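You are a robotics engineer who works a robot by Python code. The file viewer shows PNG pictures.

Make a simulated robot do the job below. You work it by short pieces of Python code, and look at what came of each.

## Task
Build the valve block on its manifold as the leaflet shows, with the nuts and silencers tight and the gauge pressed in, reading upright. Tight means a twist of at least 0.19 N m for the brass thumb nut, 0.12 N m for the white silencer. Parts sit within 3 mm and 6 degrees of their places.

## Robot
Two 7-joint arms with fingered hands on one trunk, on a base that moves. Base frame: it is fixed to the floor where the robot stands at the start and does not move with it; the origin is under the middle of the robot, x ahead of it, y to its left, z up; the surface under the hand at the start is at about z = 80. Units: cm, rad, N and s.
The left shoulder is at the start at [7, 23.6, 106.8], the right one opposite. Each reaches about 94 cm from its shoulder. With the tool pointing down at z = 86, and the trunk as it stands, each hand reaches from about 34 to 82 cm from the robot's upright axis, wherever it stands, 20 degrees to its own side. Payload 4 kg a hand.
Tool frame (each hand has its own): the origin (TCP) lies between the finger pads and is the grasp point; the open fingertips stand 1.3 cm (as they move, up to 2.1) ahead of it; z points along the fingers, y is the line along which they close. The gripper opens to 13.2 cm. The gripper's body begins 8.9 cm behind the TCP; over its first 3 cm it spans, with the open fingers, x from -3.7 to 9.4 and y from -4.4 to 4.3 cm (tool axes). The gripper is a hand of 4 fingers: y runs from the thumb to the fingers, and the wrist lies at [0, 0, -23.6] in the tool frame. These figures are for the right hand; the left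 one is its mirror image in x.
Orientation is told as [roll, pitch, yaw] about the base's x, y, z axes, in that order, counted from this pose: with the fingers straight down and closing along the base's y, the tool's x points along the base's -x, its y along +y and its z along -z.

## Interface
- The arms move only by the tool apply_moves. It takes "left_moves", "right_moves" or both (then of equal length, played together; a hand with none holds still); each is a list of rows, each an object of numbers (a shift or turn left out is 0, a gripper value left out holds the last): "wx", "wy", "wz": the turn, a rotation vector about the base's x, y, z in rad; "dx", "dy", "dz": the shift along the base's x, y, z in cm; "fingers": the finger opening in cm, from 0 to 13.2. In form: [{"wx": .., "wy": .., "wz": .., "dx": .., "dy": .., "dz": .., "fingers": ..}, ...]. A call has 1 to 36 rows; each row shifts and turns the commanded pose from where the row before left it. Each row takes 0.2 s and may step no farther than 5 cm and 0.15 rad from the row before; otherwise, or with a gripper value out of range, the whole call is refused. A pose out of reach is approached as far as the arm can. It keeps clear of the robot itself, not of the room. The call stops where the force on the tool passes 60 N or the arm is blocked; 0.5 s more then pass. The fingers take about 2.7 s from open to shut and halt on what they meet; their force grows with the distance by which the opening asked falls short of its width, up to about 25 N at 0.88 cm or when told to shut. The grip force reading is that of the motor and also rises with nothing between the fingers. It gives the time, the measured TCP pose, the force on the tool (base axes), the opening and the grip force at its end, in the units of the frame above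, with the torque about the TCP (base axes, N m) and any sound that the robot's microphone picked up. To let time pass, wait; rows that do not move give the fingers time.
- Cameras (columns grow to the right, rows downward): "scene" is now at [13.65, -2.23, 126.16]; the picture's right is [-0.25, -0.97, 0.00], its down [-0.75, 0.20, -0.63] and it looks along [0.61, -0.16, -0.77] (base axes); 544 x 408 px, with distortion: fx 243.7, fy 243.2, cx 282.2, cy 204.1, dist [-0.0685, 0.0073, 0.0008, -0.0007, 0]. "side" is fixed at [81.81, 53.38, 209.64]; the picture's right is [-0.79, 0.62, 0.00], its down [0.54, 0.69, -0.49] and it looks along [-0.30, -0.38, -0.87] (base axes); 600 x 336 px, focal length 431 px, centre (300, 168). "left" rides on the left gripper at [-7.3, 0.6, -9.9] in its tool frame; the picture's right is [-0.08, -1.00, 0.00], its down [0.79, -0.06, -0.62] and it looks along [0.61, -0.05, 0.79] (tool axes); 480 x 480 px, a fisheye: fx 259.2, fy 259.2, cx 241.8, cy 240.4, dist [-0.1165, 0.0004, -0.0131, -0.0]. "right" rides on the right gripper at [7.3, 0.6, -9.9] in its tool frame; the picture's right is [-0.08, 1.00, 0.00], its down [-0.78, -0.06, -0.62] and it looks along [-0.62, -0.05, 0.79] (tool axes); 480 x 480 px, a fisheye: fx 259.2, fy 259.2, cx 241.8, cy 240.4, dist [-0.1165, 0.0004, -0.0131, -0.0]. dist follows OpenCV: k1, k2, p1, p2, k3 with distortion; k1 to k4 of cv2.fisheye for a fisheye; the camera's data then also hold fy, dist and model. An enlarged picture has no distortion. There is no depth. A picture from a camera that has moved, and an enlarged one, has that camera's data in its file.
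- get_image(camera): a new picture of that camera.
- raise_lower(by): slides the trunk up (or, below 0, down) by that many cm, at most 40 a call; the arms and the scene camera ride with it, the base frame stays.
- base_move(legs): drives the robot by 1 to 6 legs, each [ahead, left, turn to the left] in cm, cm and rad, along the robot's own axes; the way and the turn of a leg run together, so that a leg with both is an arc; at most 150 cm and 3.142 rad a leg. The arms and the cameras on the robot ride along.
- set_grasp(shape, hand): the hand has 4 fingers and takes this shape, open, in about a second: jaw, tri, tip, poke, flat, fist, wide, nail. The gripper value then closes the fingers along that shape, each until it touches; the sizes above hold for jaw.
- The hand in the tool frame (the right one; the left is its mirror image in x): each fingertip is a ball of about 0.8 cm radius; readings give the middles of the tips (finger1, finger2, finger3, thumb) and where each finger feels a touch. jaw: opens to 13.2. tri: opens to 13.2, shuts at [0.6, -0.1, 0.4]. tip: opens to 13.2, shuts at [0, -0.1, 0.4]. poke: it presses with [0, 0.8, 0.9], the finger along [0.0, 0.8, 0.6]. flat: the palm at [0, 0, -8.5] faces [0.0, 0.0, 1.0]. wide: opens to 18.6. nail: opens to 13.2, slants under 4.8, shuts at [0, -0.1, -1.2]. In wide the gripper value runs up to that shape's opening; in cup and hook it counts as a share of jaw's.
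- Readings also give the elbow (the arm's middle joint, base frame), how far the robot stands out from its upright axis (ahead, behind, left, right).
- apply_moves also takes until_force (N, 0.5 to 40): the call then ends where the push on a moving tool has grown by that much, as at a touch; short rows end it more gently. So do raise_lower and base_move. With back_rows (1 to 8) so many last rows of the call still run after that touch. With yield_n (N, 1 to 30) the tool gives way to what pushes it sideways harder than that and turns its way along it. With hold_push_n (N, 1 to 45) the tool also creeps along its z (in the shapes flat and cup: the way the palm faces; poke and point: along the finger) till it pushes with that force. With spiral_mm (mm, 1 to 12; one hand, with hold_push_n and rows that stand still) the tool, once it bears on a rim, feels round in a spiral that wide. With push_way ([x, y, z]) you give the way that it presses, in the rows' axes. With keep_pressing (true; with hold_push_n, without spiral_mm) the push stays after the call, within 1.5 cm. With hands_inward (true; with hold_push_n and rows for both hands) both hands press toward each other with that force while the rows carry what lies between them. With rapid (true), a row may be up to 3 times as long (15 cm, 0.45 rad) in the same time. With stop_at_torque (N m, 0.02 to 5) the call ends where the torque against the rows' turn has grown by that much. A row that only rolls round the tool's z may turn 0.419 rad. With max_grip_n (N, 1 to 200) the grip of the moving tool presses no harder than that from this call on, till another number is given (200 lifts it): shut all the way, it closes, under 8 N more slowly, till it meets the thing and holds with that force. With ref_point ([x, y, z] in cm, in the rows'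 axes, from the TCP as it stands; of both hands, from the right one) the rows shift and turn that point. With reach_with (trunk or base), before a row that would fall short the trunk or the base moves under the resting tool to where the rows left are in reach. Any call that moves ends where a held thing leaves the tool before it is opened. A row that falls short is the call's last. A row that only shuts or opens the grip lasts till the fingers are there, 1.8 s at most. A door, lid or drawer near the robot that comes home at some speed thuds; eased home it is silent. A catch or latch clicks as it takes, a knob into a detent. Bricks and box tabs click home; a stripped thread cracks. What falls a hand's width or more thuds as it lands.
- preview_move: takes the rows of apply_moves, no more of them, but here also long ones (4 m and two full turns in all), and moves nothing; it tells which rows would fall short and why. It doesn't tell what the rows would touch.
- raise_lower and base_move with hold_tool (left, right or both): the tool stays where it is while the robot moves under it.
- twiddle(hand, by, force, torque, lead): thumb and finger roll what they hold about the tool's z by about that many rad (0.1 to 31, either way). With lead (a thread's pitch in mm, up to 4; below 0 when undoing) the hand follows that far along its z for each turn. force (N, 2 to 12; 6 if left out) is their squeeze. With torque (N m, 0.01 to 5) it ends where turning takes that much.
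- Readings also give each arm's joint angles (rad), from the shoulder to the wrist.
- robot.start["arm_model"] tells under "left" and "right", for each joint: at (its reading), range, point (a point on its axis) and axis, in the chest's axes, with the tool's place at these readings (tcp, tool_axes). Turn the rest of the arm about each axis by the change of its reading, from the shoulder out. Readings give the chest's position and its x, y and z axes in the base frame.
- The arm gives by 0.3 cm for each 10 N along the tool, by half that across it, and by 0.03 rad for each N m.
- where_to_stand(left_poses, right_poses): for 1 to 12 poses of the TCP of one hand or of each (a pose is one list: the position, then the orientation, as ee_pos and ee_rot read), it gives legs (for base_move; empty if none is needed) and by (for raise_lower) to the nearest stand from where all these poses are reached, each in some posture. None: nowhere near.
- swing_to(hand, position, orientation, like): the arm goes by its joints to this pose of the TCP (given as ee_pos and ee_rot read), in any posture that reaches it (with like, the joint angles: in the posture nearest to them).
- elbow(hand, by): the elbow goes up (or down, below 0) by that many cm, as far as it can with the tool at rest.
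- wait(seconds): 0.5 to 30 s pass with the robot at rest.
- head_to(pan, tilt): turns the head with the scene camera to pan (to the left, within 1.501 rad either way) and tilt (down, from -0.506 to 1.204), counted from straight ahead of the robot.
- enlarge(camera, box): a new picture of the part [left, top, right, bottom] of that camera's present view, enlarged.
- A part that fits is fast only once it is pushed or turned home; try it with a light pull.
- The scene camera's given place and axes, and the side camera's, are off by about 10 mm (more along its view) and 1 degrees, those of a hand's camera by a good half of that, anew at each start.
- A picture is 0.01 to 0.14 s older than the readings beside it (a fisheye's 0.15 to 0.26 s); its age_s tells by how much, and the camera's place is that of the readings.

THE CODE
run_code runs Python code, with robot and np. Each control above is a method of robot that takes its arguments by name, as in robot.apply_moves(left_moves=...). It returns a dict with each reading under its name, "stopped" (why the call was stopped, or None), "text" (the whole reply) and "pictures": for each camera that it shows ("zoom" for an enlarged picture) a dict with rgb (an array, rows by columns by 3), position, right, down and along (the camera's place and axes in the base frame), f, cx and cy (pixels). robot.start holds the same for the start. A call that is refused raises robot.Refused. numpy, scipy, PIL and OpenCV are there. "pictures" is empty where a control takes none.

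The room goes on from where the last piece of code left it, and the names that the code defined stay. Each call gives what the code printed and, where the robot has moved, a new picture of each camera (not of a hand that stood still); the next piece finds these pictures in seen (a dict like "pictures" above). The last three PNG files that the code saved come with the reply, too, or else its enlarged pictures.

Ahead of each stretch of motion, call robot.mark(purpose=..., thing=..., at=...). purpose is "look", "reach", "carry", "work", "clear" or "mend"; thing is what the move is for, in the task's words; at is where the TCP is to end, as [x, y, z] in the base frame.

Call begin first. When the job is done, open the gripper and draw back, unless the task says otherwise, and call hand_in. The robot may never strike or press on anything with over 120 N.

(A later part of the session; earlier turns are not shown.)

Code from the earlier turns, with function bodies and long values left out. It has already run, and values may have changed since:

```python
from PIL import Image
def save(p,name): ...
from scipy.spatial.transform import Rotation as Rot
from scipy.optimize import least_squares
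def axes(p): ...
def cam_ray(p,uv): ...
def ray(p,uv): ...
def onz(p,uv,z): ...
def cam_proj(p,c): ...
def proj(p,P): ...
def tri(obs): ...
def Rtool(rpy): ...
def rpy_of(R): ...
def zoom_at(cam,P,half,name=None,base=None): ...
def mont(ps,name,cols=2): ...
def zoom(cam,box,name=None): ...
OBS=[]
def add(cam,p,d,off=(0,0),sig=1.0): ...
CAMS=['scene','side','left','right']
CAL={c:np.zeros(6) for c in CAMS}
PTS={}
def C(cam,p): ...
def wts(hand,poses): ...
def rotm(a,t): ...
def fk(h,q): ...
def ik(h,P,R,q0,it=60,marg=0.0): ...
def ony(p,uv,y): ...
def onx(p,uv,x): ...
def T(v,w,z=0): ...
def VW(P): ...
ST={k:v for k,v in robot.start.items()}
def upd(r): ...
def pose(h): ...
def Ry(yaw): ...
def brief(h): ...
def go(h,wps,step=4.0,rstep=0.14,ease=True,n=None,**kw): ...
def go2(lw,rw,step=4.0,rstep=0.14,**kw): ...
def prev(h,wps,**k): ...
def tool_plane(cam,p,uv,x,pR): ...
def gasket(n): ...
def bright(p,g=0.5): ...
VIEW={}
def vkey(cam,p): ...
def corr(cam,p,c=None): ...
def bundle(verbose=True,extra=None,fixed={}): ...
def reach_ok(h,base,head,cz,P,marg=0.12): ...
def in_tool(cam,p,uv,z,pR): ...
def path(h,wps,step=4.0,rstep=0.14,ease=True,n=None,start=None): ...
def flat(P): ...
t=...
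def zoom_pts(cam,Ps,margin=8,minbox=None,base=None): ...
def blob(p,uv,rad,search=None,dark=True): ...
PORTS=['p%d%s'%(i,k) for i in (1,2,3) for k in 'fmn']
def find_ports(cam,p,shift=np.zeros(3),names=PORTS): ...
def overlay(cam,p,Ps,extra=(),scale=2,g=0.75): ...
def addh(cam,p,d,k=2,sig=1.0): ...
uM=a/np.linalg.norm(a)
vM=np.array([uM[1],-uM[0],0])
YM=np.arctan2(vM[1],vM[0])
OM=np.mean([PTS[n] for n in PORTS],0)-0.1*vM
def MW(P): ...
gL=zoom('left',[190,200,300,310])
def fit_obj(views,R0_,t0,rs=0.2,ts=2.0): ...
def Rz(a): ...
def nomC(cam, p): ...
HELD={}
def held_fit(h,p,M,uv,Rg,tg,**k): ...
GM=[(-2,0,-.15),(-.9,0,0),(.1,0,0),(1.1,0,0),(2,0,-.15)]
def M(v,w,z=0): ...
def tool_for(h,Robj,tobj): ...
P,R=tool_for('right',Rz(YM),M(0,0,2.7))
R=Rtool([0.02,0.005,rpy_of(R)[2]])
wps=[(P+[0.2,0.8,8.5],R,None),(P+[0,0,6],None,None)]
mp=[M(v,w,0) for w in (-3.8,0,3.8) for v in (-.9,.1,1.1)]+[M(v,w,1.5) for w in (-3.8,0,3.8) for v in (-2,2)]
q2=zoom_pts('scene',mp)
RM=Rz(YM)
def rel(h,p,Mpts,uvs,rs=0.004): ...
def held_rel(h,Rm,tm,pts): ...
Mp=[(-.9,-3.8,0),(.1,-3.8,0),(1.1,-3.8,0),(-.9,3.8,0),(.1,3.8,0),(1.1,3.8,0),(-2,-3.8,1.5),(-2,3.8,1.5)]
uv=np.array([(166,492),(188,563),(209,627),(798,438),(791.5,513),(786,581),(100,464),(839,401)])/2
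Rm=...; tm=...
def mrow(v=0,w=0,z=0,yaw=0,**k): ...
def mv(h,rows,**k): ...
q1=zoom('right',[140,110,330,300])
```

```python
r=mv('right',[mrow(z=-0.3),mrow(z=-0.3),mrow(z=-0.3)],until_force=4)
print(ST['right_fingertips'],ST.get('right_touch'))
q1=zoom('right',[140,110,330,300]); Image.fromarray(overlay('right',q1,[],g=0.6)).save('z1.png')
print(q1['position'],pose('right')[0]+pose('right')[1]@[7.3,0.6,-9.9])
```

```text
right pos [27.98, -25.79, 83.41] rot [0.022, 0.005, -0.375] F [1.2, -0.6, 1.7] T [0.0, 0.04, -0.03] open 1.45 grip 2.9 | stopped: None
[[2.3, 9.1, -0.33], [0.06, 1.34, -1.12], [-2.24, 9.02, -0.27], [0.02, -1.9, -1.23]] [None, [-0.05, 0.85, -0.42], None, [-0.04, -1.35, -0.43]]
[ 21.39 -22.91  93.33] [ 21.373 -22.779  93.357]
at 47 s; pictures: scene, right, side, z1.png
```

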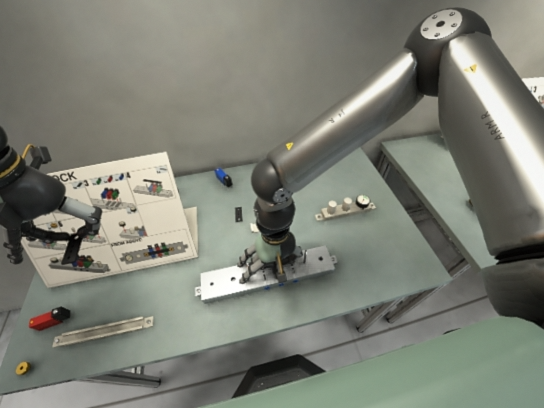

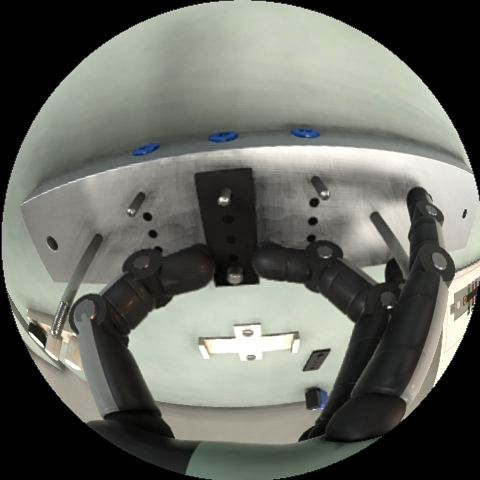

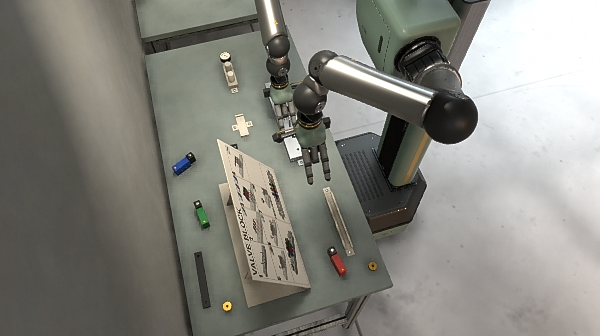

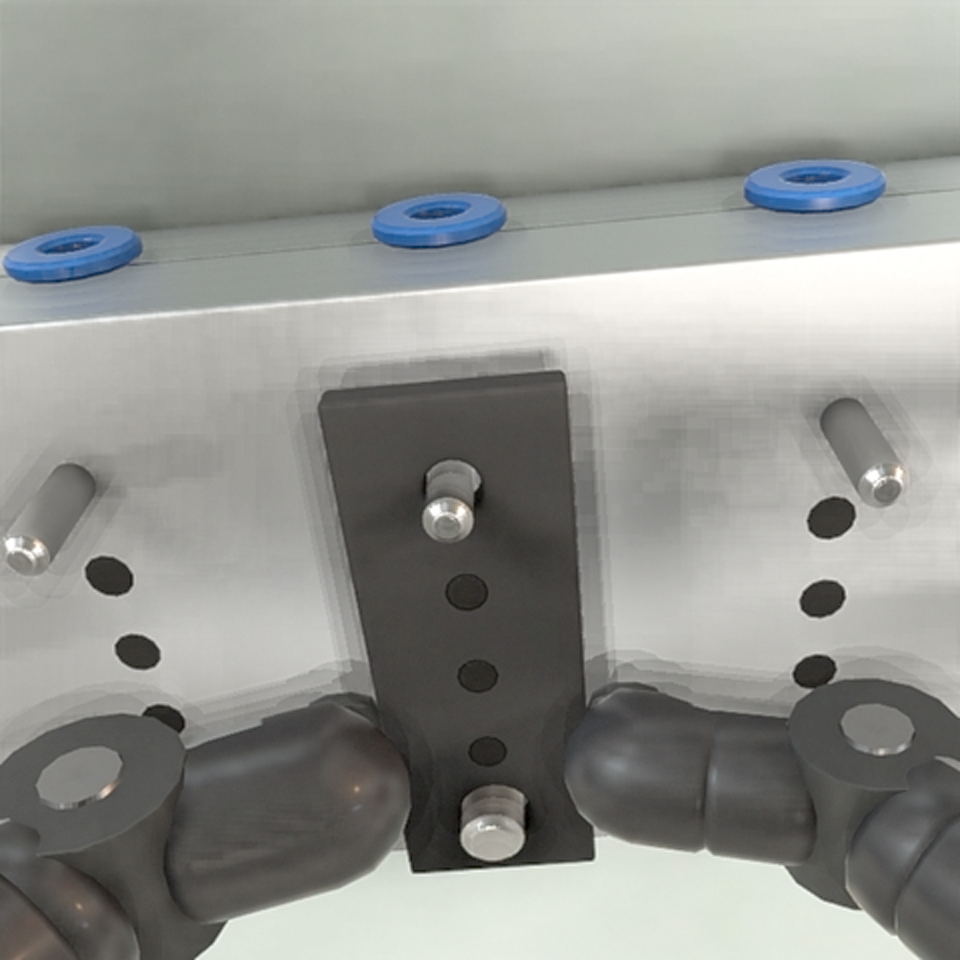

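```python
robot.mark(purpose='clear',thing='gasket',at=[28,-25.8,92])
r=mv('right',[dict(fingers=2.8)])
q0=zoom('right',[140,110,330,300])
r=mv('right',[dict(dz=0.7),dict(dz=1.5),dict(dz=2.2),dict(dz=2.4),dict(dz=1.6)])
print(ST['right_fingertips'])
q1=zoom('right',[150,90,310,250]); mont([bright(q0,.6),bright(q1,.6)],'z1.png')
c1g,d1g,y1=gasket('G1'); print(c1g,d1g,y1,VW(c1g))
```

```text
right pos [27.98, -25.8, 83.42] rot [0.022, 0.005, -0.375] F [0.5, -0.2, 0.1] T [0.01, 0.0, -0.01] open 2.77 grip 0.1 | stopped: None
right pos [28.04, -25.92, 91.8] rot [0.022, 0.003, -0.375] F [0.4, 0.2, 0.4] T [-0.03, 0.01, 0.0] open 2.77 grip 0.0 | stopped: None
[[2.34, 10.17, -1.2], [-0.03, 2.19, -1.06], [-2.32, 10.11, -1.09], [-0.01, -2.28, -1.25]]
[ 50.787 -26.495  80.254] [-0.898  0.441  0.   ] 2.685023292769662 [56.954 -6.129 80.254]
at 50 s; pictures: scene, right, side, z1.png
```

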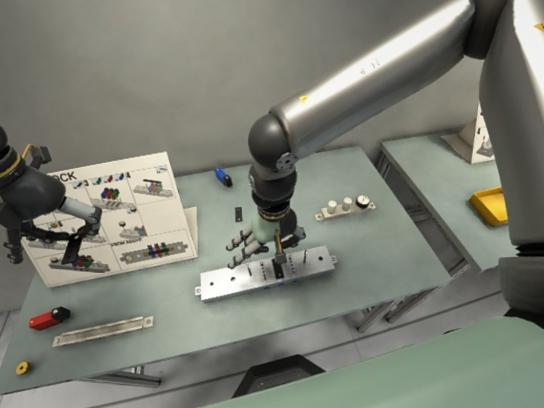

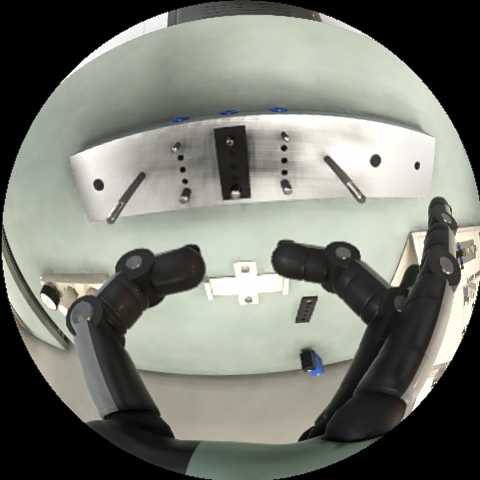

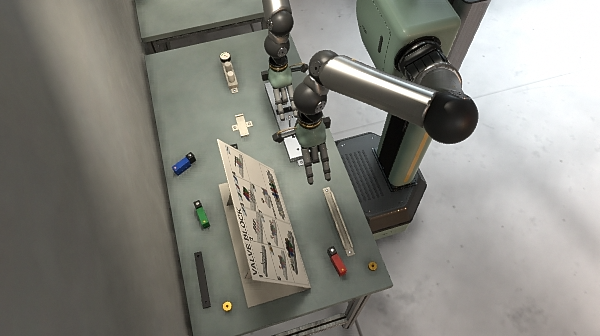

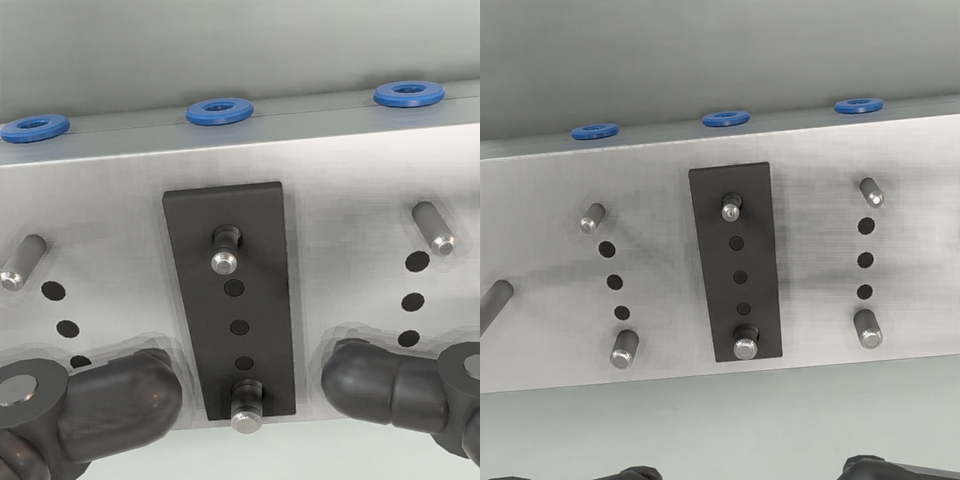

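```python
tgt=c1g+2.0*d1g
robot.mark(purpose='reach',thing='gasket',at=[tgt[0],tgt[1],80.0])
wps=[([40,-27.5,91],Ry(y1-np.pi),3.2),([tgt[0],tgt[1],85],None,None)]
prev('right',wps+[([tgt[0],tgt[1],79.8],None,None)])
r=go('right',wps); print(ST['right_fingertips'],ST['right_joint angles'])
d1=zoom('right',[190,165,290,265]); Image.fromarray(bright(d1,0.6)).resize((960,960),Image.BICUBIC).save('z1.png')
d2_=zoom('right',[330,120,470,300],'z2.png')
```

```text
every row is in reach
right fingertips at the last pose, as now bent (base frame): [[51.4, -15.4, 81.0], [49.9, -23.5, 80.9], [55.4, -17.5, 80.9], [47.9, -27.6, 81.0]]
right pos [49.06, -25.61, 84.99] rot [0.006, 0.005, -0.456] F [0.0, 0.1, 0.0] T [-0.01, -0.02, 0.01] open 2.98 grip 0.0 | stopped: None
[[2.34, 10.17, -1.2], [-0.01, 2.42, -0.96], [-2.32, 10.11, -1.09], [-0.03, -2.51, -1.21]] [1.752, -0.096, -2.211, 1.108, -1.031, 0.445, 1.349]
at 52 s; pictures: scene, right, side, z1.png, z2.png
```

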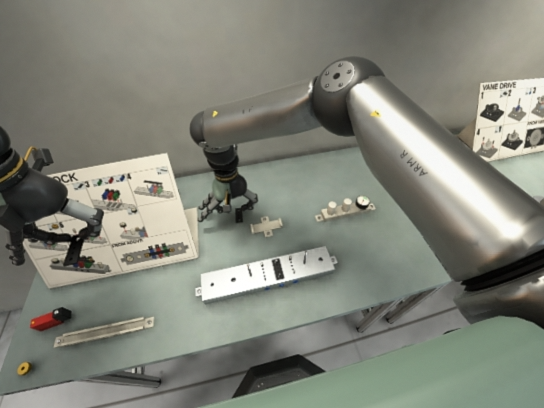

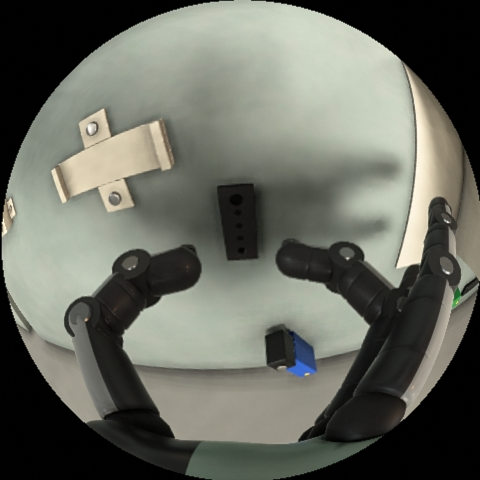

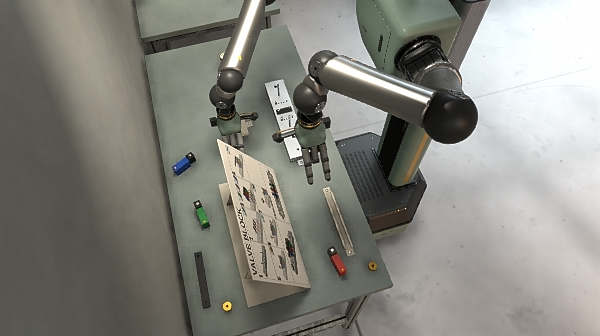

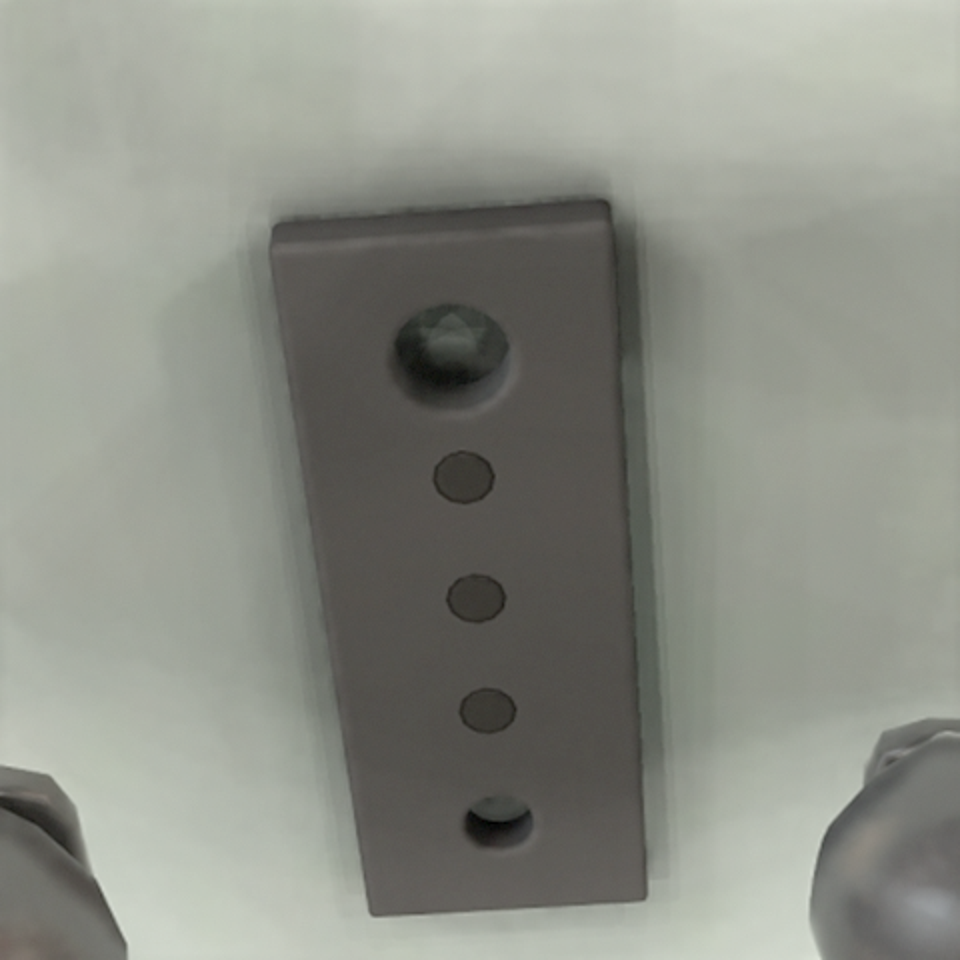

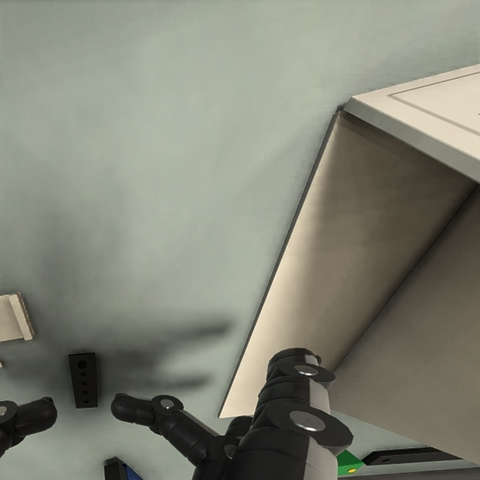

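```python
MOUNT={}
for h in ('left','right'):
    p=robot.start['pictures'][h]; pp=np.array(robot.start[h+'_ee_pos']); RR=Rtool(robot.start[h+'_ee_rot'])
    MOUNT[h]=(RR.T@axes(p),RR.T@(p['position']-pp)); print(h,MOUNT[h][1])
for h in ('right',):
    p=r['pictures'][h]; pp,RR=pose(h); print(RR.T@(p['position']-pp),Rot.from_matrix(RR.T@axes(p)@MOUNT[h][0].T).as_rotvec())
    p=d1; print(RR.T@(p['position']-pp),Rot.from_matrix(RR.T@axes(p)@MOUNT[h][0].T).as_rotvec())
def tool_of(h,p):
    R=axes(p)@MOUNT[h][0].T; return np.array(p['position'])-R@MOUNT[h][1],R
print(tool_of('right',d1)[0],pose('right')[0])
R,t,e=fit_obj([(nomC('right',d1),[(-2,0,0),(-.9,0,0),(.1,0,0),(1.1,0,0),(2,0,0),(-2.9,1.1,0),(-2.9,-1.1,0),(2.9,1.1,-.3),(2.9,-1.1,-.3)],np.array([(499,823),(487.5,710.5),(476,598),(464,477),(454,357),(370,917),(648,900),(273,224),(608,198)])/2)],Rz(y1),c1g,rs=0.01)
pp,RR=tool_of('right',d1)
print(e,t,Rot.from_matrix(R).as_euler('xyz'),RR.T@(t-pp))
print([VW(onz(nomC('right',d2_),u,80.2)) for u in [(220,417),(338,110)]],[VW(pp+RR@x) for x in ST['right_fingertips']])
```

```text
left [-7.181  0.713 -9.842]
right [ 7.15   0.443 -9.796]
Traceback (most recent call last):
  File "code46", line 7, in <module>
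    p=r['pictures'][h]; pp,RR=pose(h); print(RR.T@(p['position']-pp),Rot.from_matrix(RR.T@axes(p)@MOUNT[h][0].T).as_rotvec())
      ~~~~~~~~~~~~~^^^
KeyError: 'right'
at 52 s; pictures: none, as the robot has not moved
```

```python
MOUNT['left']=(MOUNT['left'][0],np.array([-7.3,0.6,-9.9])); MOUNT['right']=(MOUNT['right'][0],np.array([7.3,0.6,-9.9]))
print(MOUNT)
pp,RR=pose('right')
for p in (seen['right'],d1,d2_): print(RR.T@(p['position']-pp),Rot.from_matrix(RR.T@axes(p)@MOUNT['right'][0].T).as_rotvec())
def tool_of(h,p):
    R=axes(p)@MOUNT[h][0].T; return np.array(p['position'])-R@MOUNT[h][1],R
R,t,e=fit_obj([(nomC('right',d1),[(-2,0,0),(-.9,0,0),(.1,0,0),(1.1,0,0),(2,0,0),(-2.9,1.1,0),(-2.9,-1.1,0),(2.9,1.1,-.3),(2.9,-1.1,-.3)],np.array([(499,823),(487.5,710.5),(476,598),(464,477),(454,357),(370,917),(648,900),(273,224),(608,198)])/2)],Rz(y1),c1g,rs=0.01)
pp,RR=tool_of('right',d1)
print(e,t,Rot.from_matrix(R).as_euler('xyz'),'in tool',RR.T@(t-pp),'pp',pp,rpy_of(RR))
print([VW(onz(nomC('right',d2_),u,80.2)) for u in [(220,417),(338,110)]],[VW(pp+RR@x) for x in ST['right_fingertips']])
```

```text
{'left': (array([[-0.078,  0.785,  0.614],
       [-0.997, -0.061, -0.049],
       [-0.001, -0.616,  0.788]]), array([-7.3,  0.6, -9.9])), 'right': (array([[-0.077, -0.784, -0.616],
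       [ 0.997, -0.061, -0.046],
       [-0.002, -0.618,  0.786]]), array([ 7.3,  0.6, -9.9]))}
[ 7.233  0.535 -9.861] [ 0.003 -0.002 -0.001]
[ 7.233  0.535 -9.861] [ 0.003 -0.002 -0.001]
[ 7.233  0.535 -9.861] [ 0.003 -0.002 -0.001]
0.7420371951572876 [ 51.    -26.551  80.184] [0.003 0.001 2.684] in tool [-2.09   0.089  4.773] pp [ 49.094 -25.73   84.964] [ 0.003  0.003 -0.455]
[array([63.527,  7.19 , 80.2  ]), array([44.768,  7.068, 80.2  ])] [array([53.597,  4.288, 86.197]), array([55.308, -3.627, 85.93 ]), array([58.236,  3.849, 86.071]), array([54.928, -8.543, 86.167])]
at 52 s; pictures: none, as the robot has not moved
```

```python
def trow(h,x=0,y=0,dz=0,**k):
    d=pose(h)[1]@np.array([x,y,0]); return dict(dx=float(d[0]),dy=float(d[1]),dz=float(dz),**k)
r=mv('right',[trow('right',-0.09,0.17,-1.2,wx=-0.003,wy=-0.003),dict(dz=-1.8),dict(dz=-1.3),dict(dz=-0.6)])
r=mv('right',[{}]*7,hold_push_n=3); print(ST['right_fingertips'],ST['right_mean force'])
b1=zoom('right',[170,195,310,335]); Image.fromarray(bright(b1,0.6)).save('z1.png')
```

```text
right pos [49.03, -25.38, 80.04] rot [0.0, -0.003, -0.457] F [-1.0, -0.6, 0.7] T [-0.02, 0.0, 0.02] open 2.98 grip 0.1 | stopped: None
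right pos [49.07, -25.43, 79.73] rot [0.002, -0.003, -0.457] F [-0.1, 0.6, 3.2] T [0.04, -0.01, -0.01] open 3.09 grip 0.1 | stopped: None
[[2.34, 10.17, -1.2], [0.01, 2.35, -1.09], [-2.32, 10.11, -1.09], [0.0, -2.54, -1.34]] [0.07, 0.35, 1.41]
at 55 s; pictures: scene, right, side, z1.png
```

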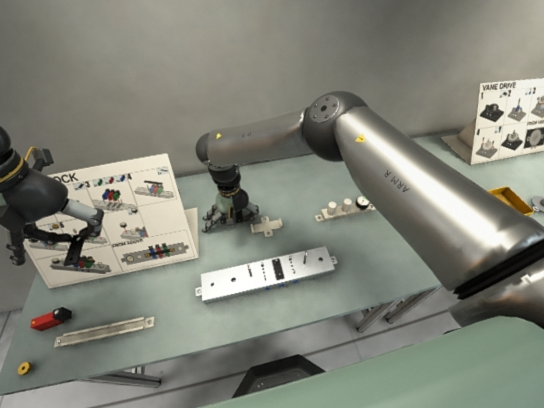

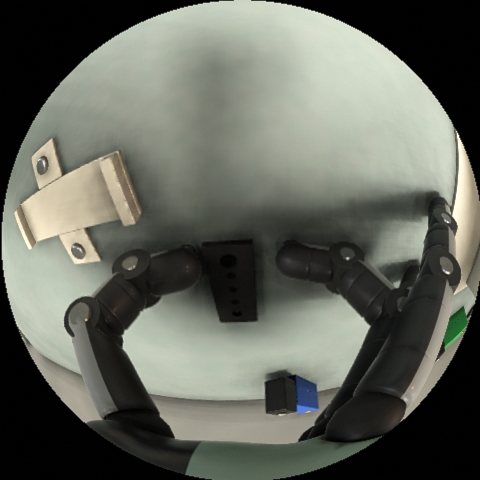

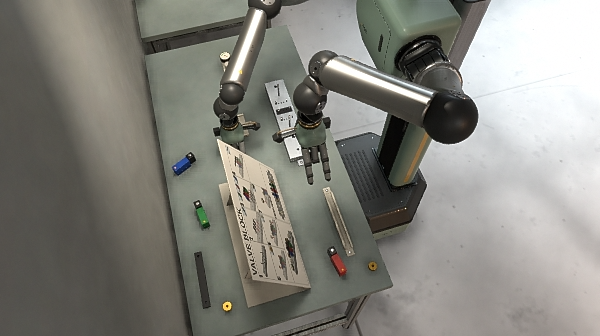

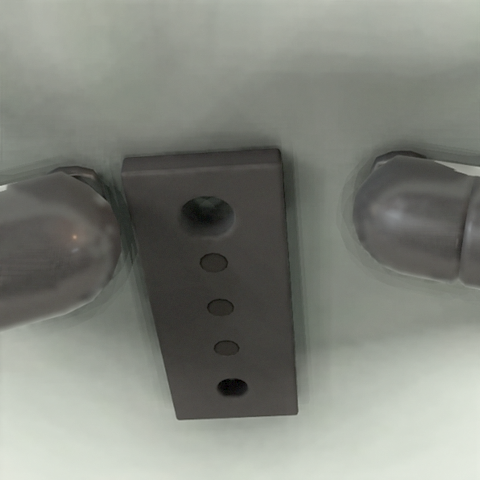

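```python
pp,RR=tool_of('right',b1); print(RR.T@(onz(nomC('right',b1),(208,218),80.2)-pp))
r=mv('right',[trow('right',-0.05,-0.27),{},{},{}],hold_push_n=3)
r=mv('right',[dict(fingers=0),{},{}],hold_push_n=3,max_grip_n=5); print(ST['right_fingertips'])
b1=zoom('right',[170,195,310,335])
if 1.2<ST['right_opening']<2.3:
    robot.mark(purpose='carry',thing='gasket',at=[27.5,-30,84])
    r=mv('right',[dict(dz=0.5)]+[dict(dz=0.8)]*5); print(ST['right_fingertips'])
gR=zoom('right',[180,210,300,330])
Image.fromarray(bright(gR,0.5)).resize((960,960),Image.BICUBIC).save('z1.png')
```

```text
[-0.173 -0.135 -0.598]
right pos [49.05, -25.78, 79.79] rot [0.002, -0.003, -0.457] F [-0.1, 1.1, 3.2] T [0.01, -0.04, 0.01] open 3.24 grip 0.0 | stopped: None
right pos [48.87, -25.61, 79.69] rot [0.0, -0.003, -0.457] F [0.2, -0.5, 2.3] T [-0.02, 0.0, -0.02] open 1.67 grip 4.6 | stopped: None
[[2.34, 10.17, -1.2], [0.04, 1.47, -1.07], [-2.32, 10.11, -1.09], [0.03, -1.99, -1.23]]
right pos [48.88, -25.55, 84.21] rot [0.002, -0.003, -0.457] F [-0.5, 0.1, -0.6] T [0.0, 0.0, 0.05] open 1.43 grip 5.1 | stopped: None
[[2.3, 9.1, -0.34], [-0.01, 1.43, -0.98], [-2.27, 9.25, -0.32], [-0.05, -1.86, -1.16]]
at 59 s; pictures: scene, right, side, z1.png
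```

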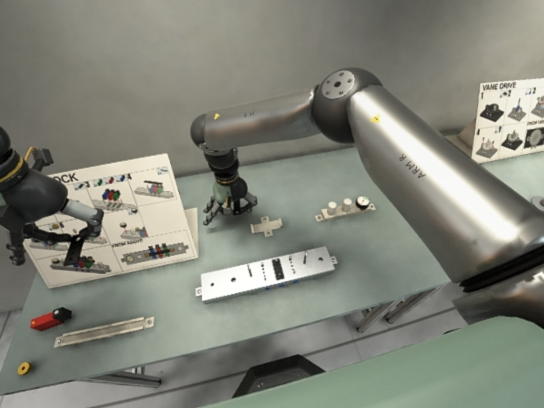

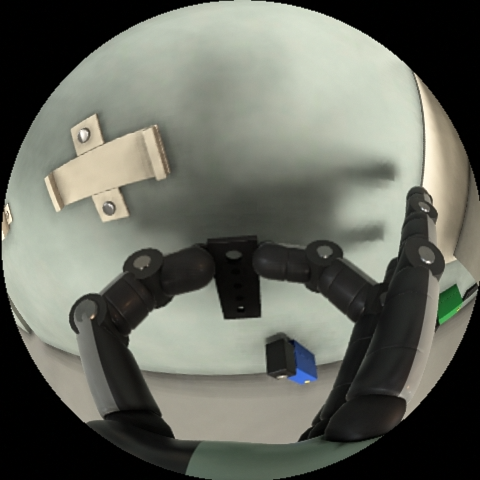

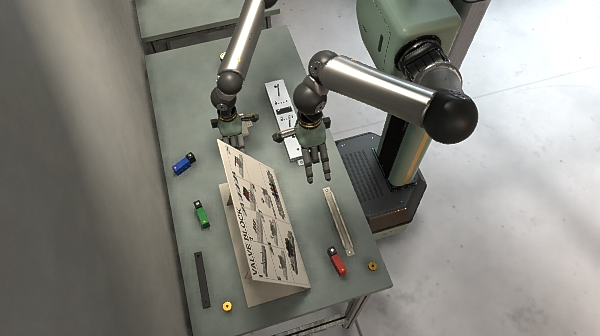

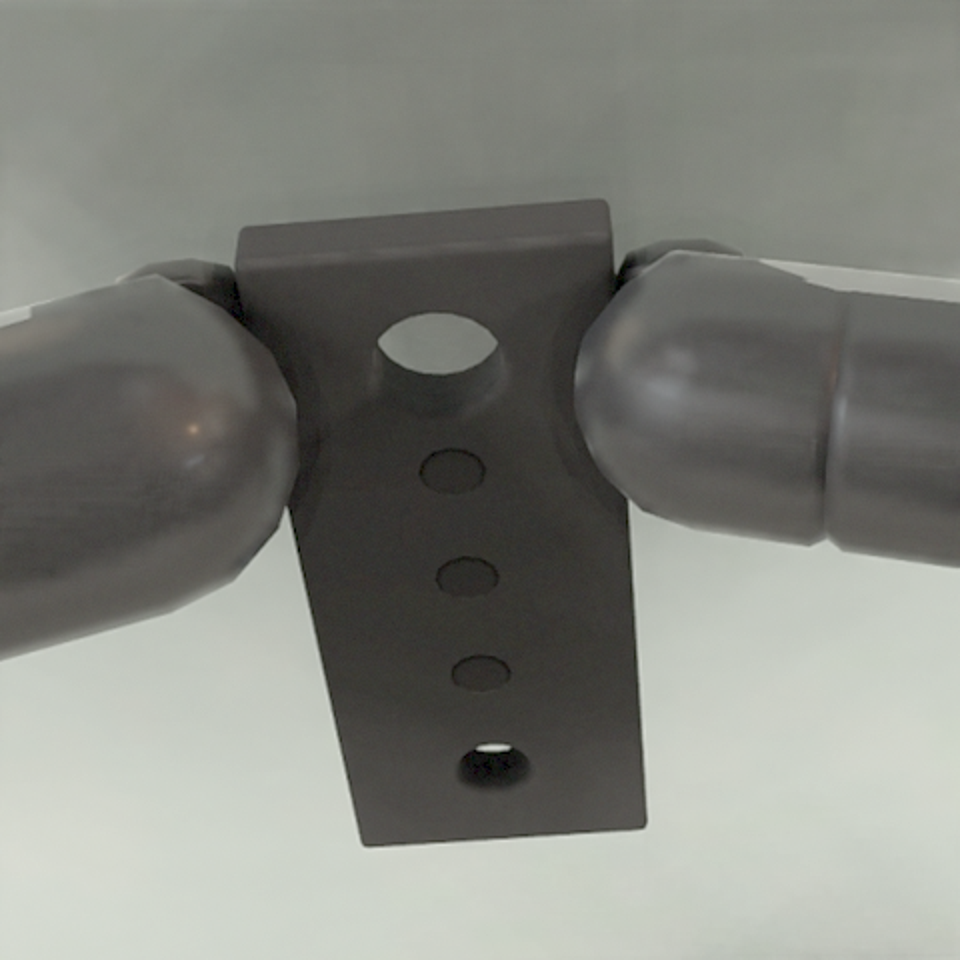

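```python
def held_fit(h,p,M_,uv,Rg,tg,**k):
    R,t,e=fit_obj([(nomC(h,p),M_,uv)],Rg,tg,**k); pp,RR=tool_of(h,p)
    HELD[h]=(RR.T@R,RR.T@(t-pp)); print(h,'rms',round(e,2),'in tool',HELD[h][1],'rpy base',Rot.from_matrix(R).as_euler('xyz'),'tool rpy',rpy_of(RR))
    return R,t
held_fit('right',gR,GM+[(-2.9,1.1,0),(-2.9,-1.1,0),(2.9,1.1,-.3),(2.9,-1.1,-.3)],np.array([(493,747),(481,673),(467,577),(452,471),(438,343),(362,848),(648,827),(240,227),(608,198)])/2,Rz(y1),pose('right')[0])
P,R=tool_for('right',RM,M(0,-3.8,2.7)); print(P,rpy_of(R),MW(P))
yaw=rpy_of(R)[2]; turn=(yaw-ST['right_ee_rot'][2])%(2*np.pi); print(turn)
p0=pose('right')[0]
robot.mark(purpose='carry',thing='gasket',at=list(P-[0,0,1.8]))
wps=[(p0+[-5,-1.5,8],np.array([0,0,0.9]),None),(P+[0.5,0,8],np.array([0,0,turn-0.9]),None),(P+[0,0,6],R,None)]
prev('right',wps+[(P-[0,0,2.5],None,None)])
r=go('right',wps); print(ST['right_joint angles'])
q1=zoom('right',[130,100,350,320])
mp=[M(v,w,0) for w in (-3.8,0,3.8) for v in (-.9,.1,1.1)]+[M(v,w,1.5) for w in (-3.8,0,3.8) for v in (-2,2)]+[M(0,w,6.55) for w in (-7.2,7.2)]
Image.fromarray(overlay('right',q1,mp,g=0.6)).save('z1.png')
```

```text
right rms 0.97 in tool [-2.205  0.068 -0.274] rpy base [ 0.026 -0.004  2.688] tool rpy [-0.001 -0.001 -0.457]
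[ 27.785 -29.863  85.336] [ 0.025 -0.005  2.764] [ 2.204 -3.748  2.415]
3.221474926112606
every row is in reach
right fingertips at the last pose, as now bent (base frame): [[26.7, -39.3, 83.3], [27.4, -31.3, 83.8], [22.4, -37.7, 83.3], [28.6, -28.2, 83.9]]
right pos [27.98, -30.04, 91.29] rot [0.024, -0.002, 2.764] F [-0.2, 0.4, 0.2] T [0.0, 0.04, 0.01] open 1.45 grip 4.8 | stopped: None
[2.129, 0.318, -2.255, 2.131, -0.916, 0.213, -1.443]
at 65 s; pictures: scene, right, side, z1.png
```

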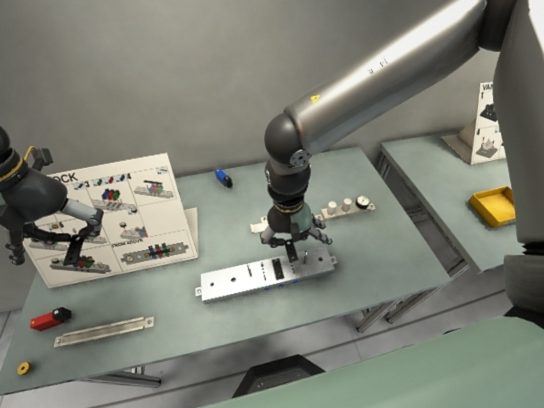

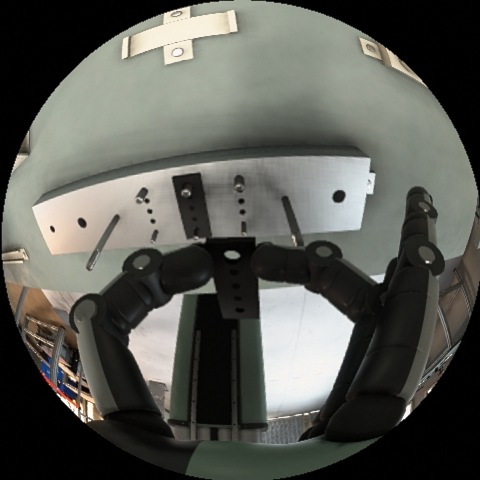

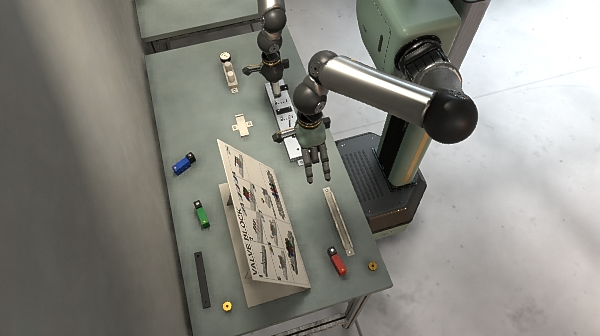

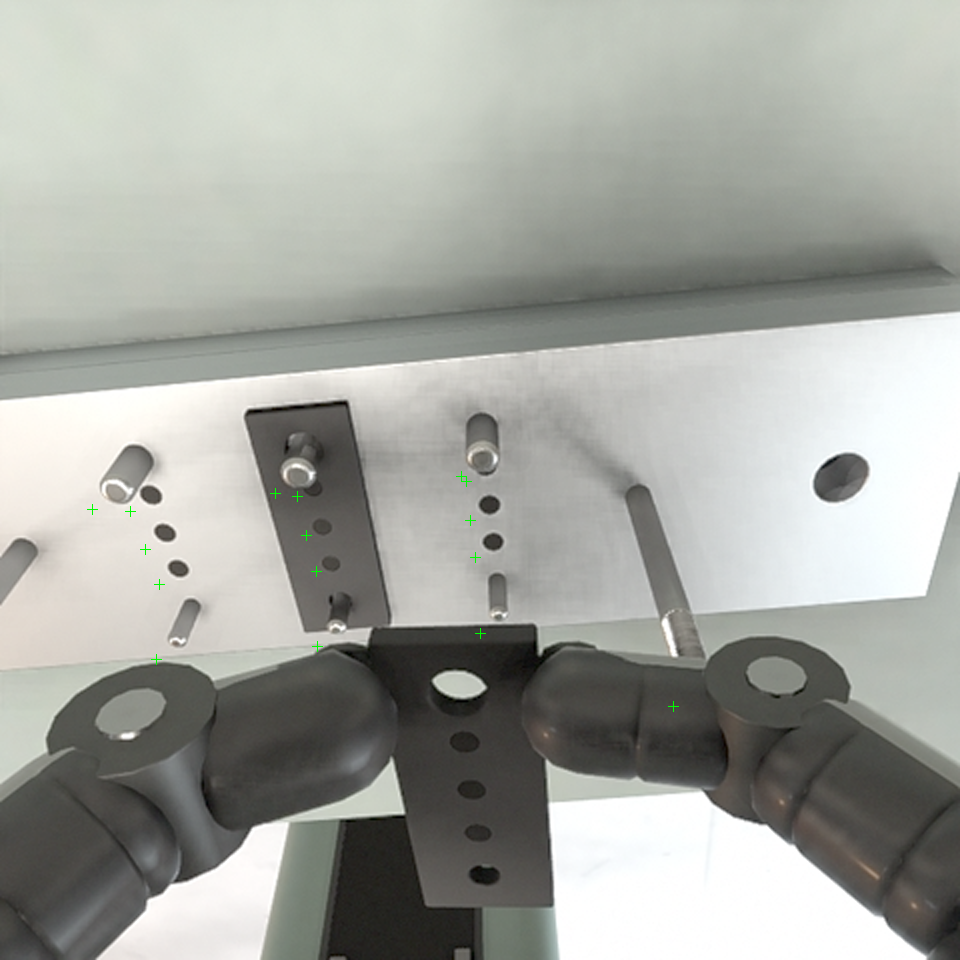

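```python
def rel(h,p,Mpts,uvs,rs=0.006):
    R,t,e=fit_obj([(nomC(h,p),Mpts,uvs)],RM,OM,rs=rs); print('manifold seen: rms',round(e,2),'shift',(t-OM)@RM,'rot',Rot.from_matrix(R@RM.T).as_rotvec()@RM); return R,t
def held_rel(h,p,Rm,tm,pts):
    pp,RR=tool_of(h,p); Rh,th=HELD[h]
    return [((pp+RR@(Rh@np.array(x,float)+th))-tm)@Rm for x in pts]
d=dict(p1f=(151.5,495),p1m=(165,532.5),p1n=(178,568),p3m=(489.5,505),p3n=(493,541.5),hR=(841,477.5),B1=(116,492),B2=(297,475),B3=(483,458),S1=(176,641),S2=(336,628),S3=(499.5,615),cFR=(962,312),cNR=(926,596))
MODEL=dict(hG=(0,17.2,0),hL=(0,11.8,0),hR=(0,-11.8,0),sL=(0,7.2,6.55),sR=(0,-7.2,6.55))
for i,w in ((1,3.8),(2,0),(3,-3.8)):
    MODEL.update({'p%df'%i:(1.1,w,0),'p%dm'%i:(.1,w,0),'p%dn'%i:(-.9,w,0),'B%d'%i:(2,w,1.5),'S%d'%i:(-2,w,1.5)})
def reld(h,p,d,k=2,**kw):
    ns=[n for n in d if n in MODEL]; return rel(h,p,[MODEL[n] for n in ns],np.array([d[n] for n in ns])/k,**kw)
Rm,tm=reld('right',q1,d)
print(held_rel('right',q1,Rm,tm,[(-2,0,-.3),(2,0,-.3)]))
d.pop('cFR'); addh('right',q1,d)
import inspect
src_vs=0.08
def bundle(verbose=True,extra=None,fixed={}):
    names=sorted({o[2] for o in OBS if o[2] not in fixed})
    names=[n for n in names if sum(o[2]==n for o in OBS)>=2]
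    for n in names:
        if n not in PTS: PTS[n]=tri([(corr(o[0],o[1]),o[3]) for o in OBS if o[2]==n])[0]
    obs=[o for o in OBS if o[2] in names]
    Ax=np.array([axes(o[1]) for o in obs]); pos=np.array([o[1]['position'] for o in obs],float)
    keys=sorted({vkey(o[0],o[1]) for o in obs}); vi=np.array([keys.index(vkey(o[0],o[1])) for o in obs]); ci=np.array([CAMS.index(o[0]) for o in obs])
    pi_=np.array([names.index(o[2]) for o in obs])
    f=np.array([o[1]['f'] for o in obs]); cc=np.array([[o[1]['cx'],o[1]['cy']] for o in obs]); uv=np.array([o[3] for o in obs]); sg=np.array([o[4] for o in obs])
    nv=len(keys); o1=24+6*nv
    x0=np.concatenate([CAL[c] for c in CAMS]+[VIEW.get(k,np.zeros(6)) for k in keys]+[PTS[n] for n in names])
    cs=np.array([[1,1,1,.012,.012,.012]]*2+[[.5,.5,.5,.008,.008,.008]]*2)
    vs=np.array([[.08,.08,.08,.002,.002,.002] if k[0]!='side' else [1e-3]*3+[1e-5]*3 for k in keys])
    def res(x):
        Cc=x[:24].reshape(4,6); V=x[24:o1].reshape(-1,6); P=x[o1:].reshape(-1,3)
        c6=Cc[ci]+V[vi]; c=np.einsum('ni,nij->nj',P[pi_]-pos,Ax)-c6[:,:3]
        c=Rot.from_rotvec(c6[:,3:]).inv().apply(c)
        e=(c[:,:2]/c[:,2:]*f[:,None]+cc-uv)/sg[:,None]
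        r=[e.ravel(),(Cc/cs).ravel(),(V/vs).ravel()]
        if extra: r.append(np.array(extra(dict(zip(names,P))),float))
        return np.concatenate(r)
    s=least_squares(res,x0,loss='soft_l1',f_scale=2.5,x_scale='jac',max_nfev=25)
    for i,c in enumerate(CAMS): CAL[c]=s.x[6*i:6*i+6]
    for i,k in enumerate(keys): VIEW[k]=s.x[24+6*i:30+6*i]
    for i,n in enumerate(names): PTS[n]=s.x[o1+3*i:o1+3+3*i]
    r=res(s.x)[:2*len(obs)].reshape(-1,2)
    if verbose:
        print('rms',np.sqrt((r**2).mean()))
        for o,e in zip(obs,r):
            if np.hypot(*e)>2.5: print('  big',o[0],o[2],e)
        for c in CAMS: print(c,CAL[c])
    return s
CAL_old={k:v.copy() for k,v in CAL.items()}
s=bundle(extra=flat)
for k in VIEW: print(k[0],VIEW[k])
print([MW(PTS[n]) for n in ('p1m','p2m','p3m','B2','S2')])
```

```text
manifold seen: rms 0.3 shift [ 0.219 -0.454 -0.317] rot [-0.    -0.001 -0.001]
[array([-1.805, -3.469,  8.474]), array([ 2.195, -3.483,  8.483])]
rms 0.4490822099387484
scene [-0.09  -0.133 -0.731 -0.002 -0.026 -0.008]
side [-0.169 -0.656  0.975  0.005  0.001  0.007]
left [ 0.064  0.408 -0.594  0.01   0.007 -0.009]
right [ 0.249 -0.634  0.55   0.003 -0.006 -0.002]
left [-0.094 -0.01  -0.037  0.    -0.001 -0.001]
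left [ 0.057  0.037 -0.042  0.    -0.001  0.001]
left [-0.012 -0.025 -0.013  0.     0.001 -0.001]
right [ 0.019  0.062 -0.004 -0.    -0.    -0.   ]
scene [-0.011 -0.002  0.004 -0.001 -0.     0.   ]
side [-0. -0.  0.  0.  0.  0.]
left [ 0.026  0.017  0.072 -0.     0.001  0.   ]
right [ 0.112 -0.107  0.11   0.     0.001  0.001]
scene [ 0.005  0.009 -0.032 -0.    -0.    -0.   ]
left [ 0.018 -0.009  0.009  0.     0.    -0.   ]
right [-0.07  -0.058 -0.015  0.001 -0.    -0.   ]
scene [ 0.005 -0.008  0.024  0.001 -0.    -0.   ]
right [-0.045  0.083 -0.067 -0.001 -0.    -0.   ]
[array([ 0.219,  3.592, -0.03 ]), array([ 0.231, -0.214, -0.028]), array([ 0.23 , -4.022, -0.026]), array([ 2.143, -0.199,  1.411]), array([-1.864, -0.211,  1.398])]
at 65 s; pictures: none, as the robot has not moved
```

```python
def setM():
    global uM,vM,YM,OM,RM
    a=PTS['hG']-PTS['hR']; a[2]=0; uM=a/np.linalg.norm(a); vM=np.array([uM[1],-uM[0],0]); YM=np.arctan2(vM[1],vM[0])
    OM=np.mean([PTS[n] for n in PORTS],0)-0.1*vM; RM=Rz(YM); print(OM,YM)
setM()
held_fit('right',gR,GM+[(-2.9,1.1,0),(-2.9,-1.1,0),(2.9,1.1,-.3),(2.9,-1.1,-.3)],np.array([(493,747),(481,673),(467,577),(452,471),(438,343),(362,848),(648,827),(240,227),(608,198)])/2,Rz(y1),tool_of('right',gR)[0])
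held_fit('left',gL,GM+[(-2.9,1.1,0),(-2.9,-1.1,0),(2.9,1.1,-.3),(2.9,-1.1,-.3)],np.array([(404,738),(415,651),(427.5,543),(440.5,425),(453,289),(246,826),(543,846),(280,135),(657,164)])/2,Rz(YM),tool_of('left',gL)[0])
r=mv('right',[mrow(-0.195,-0.325,-1.0),mrow(z=-1.8),mrow(z=-1.7),mrow(z=-1.1),mrow(z=-0.5)])
q1=zoom('right',[130,130,350,350])
mp=[M(v,w,0) for w in (-3.8,0,3.8) for v in (-.9,.1,1.1)]+[M(v,w,1.5) for w in (-3.8,0,3.8) for v in (-2,2)]+[M(0,w,6.55) for w in (-7.2,7.2)]
Image.fromarray(overlay('right',q1,mp,g=0.6)).save('z1.png')
q2=zoom_pts('scene',mp); Image.fromarray(overlay('scene',q2,mp,g=0.7)).save('z2.png')
```

```text
[ 27.14  -25.817  82.893] -0.37102844103109456
right rms 0.97 in tool [-2.218 -0.104 -0.424] rpy base [ 0.026 -0.001  2.69 ] tool rpy [-0.001 -0.001 -0.457]
left rms 0.91 in tool [ 2.118 -0.164 -0.391] rpy base [-0.009 -0.006 -0.38 ] tool rpy [ 0.001  0.008 -0.382]
right pos [27.45, -30.37, 85.36] rot [0.027, -0.005, 2.763] F [0.2, -0.2, 0.1] T [0.03, 0.02, 0.03] open 1.39 grip 5.0 | stopped: None
at 66 s; pictures: scene, right, side, z1.png, z2.png
```

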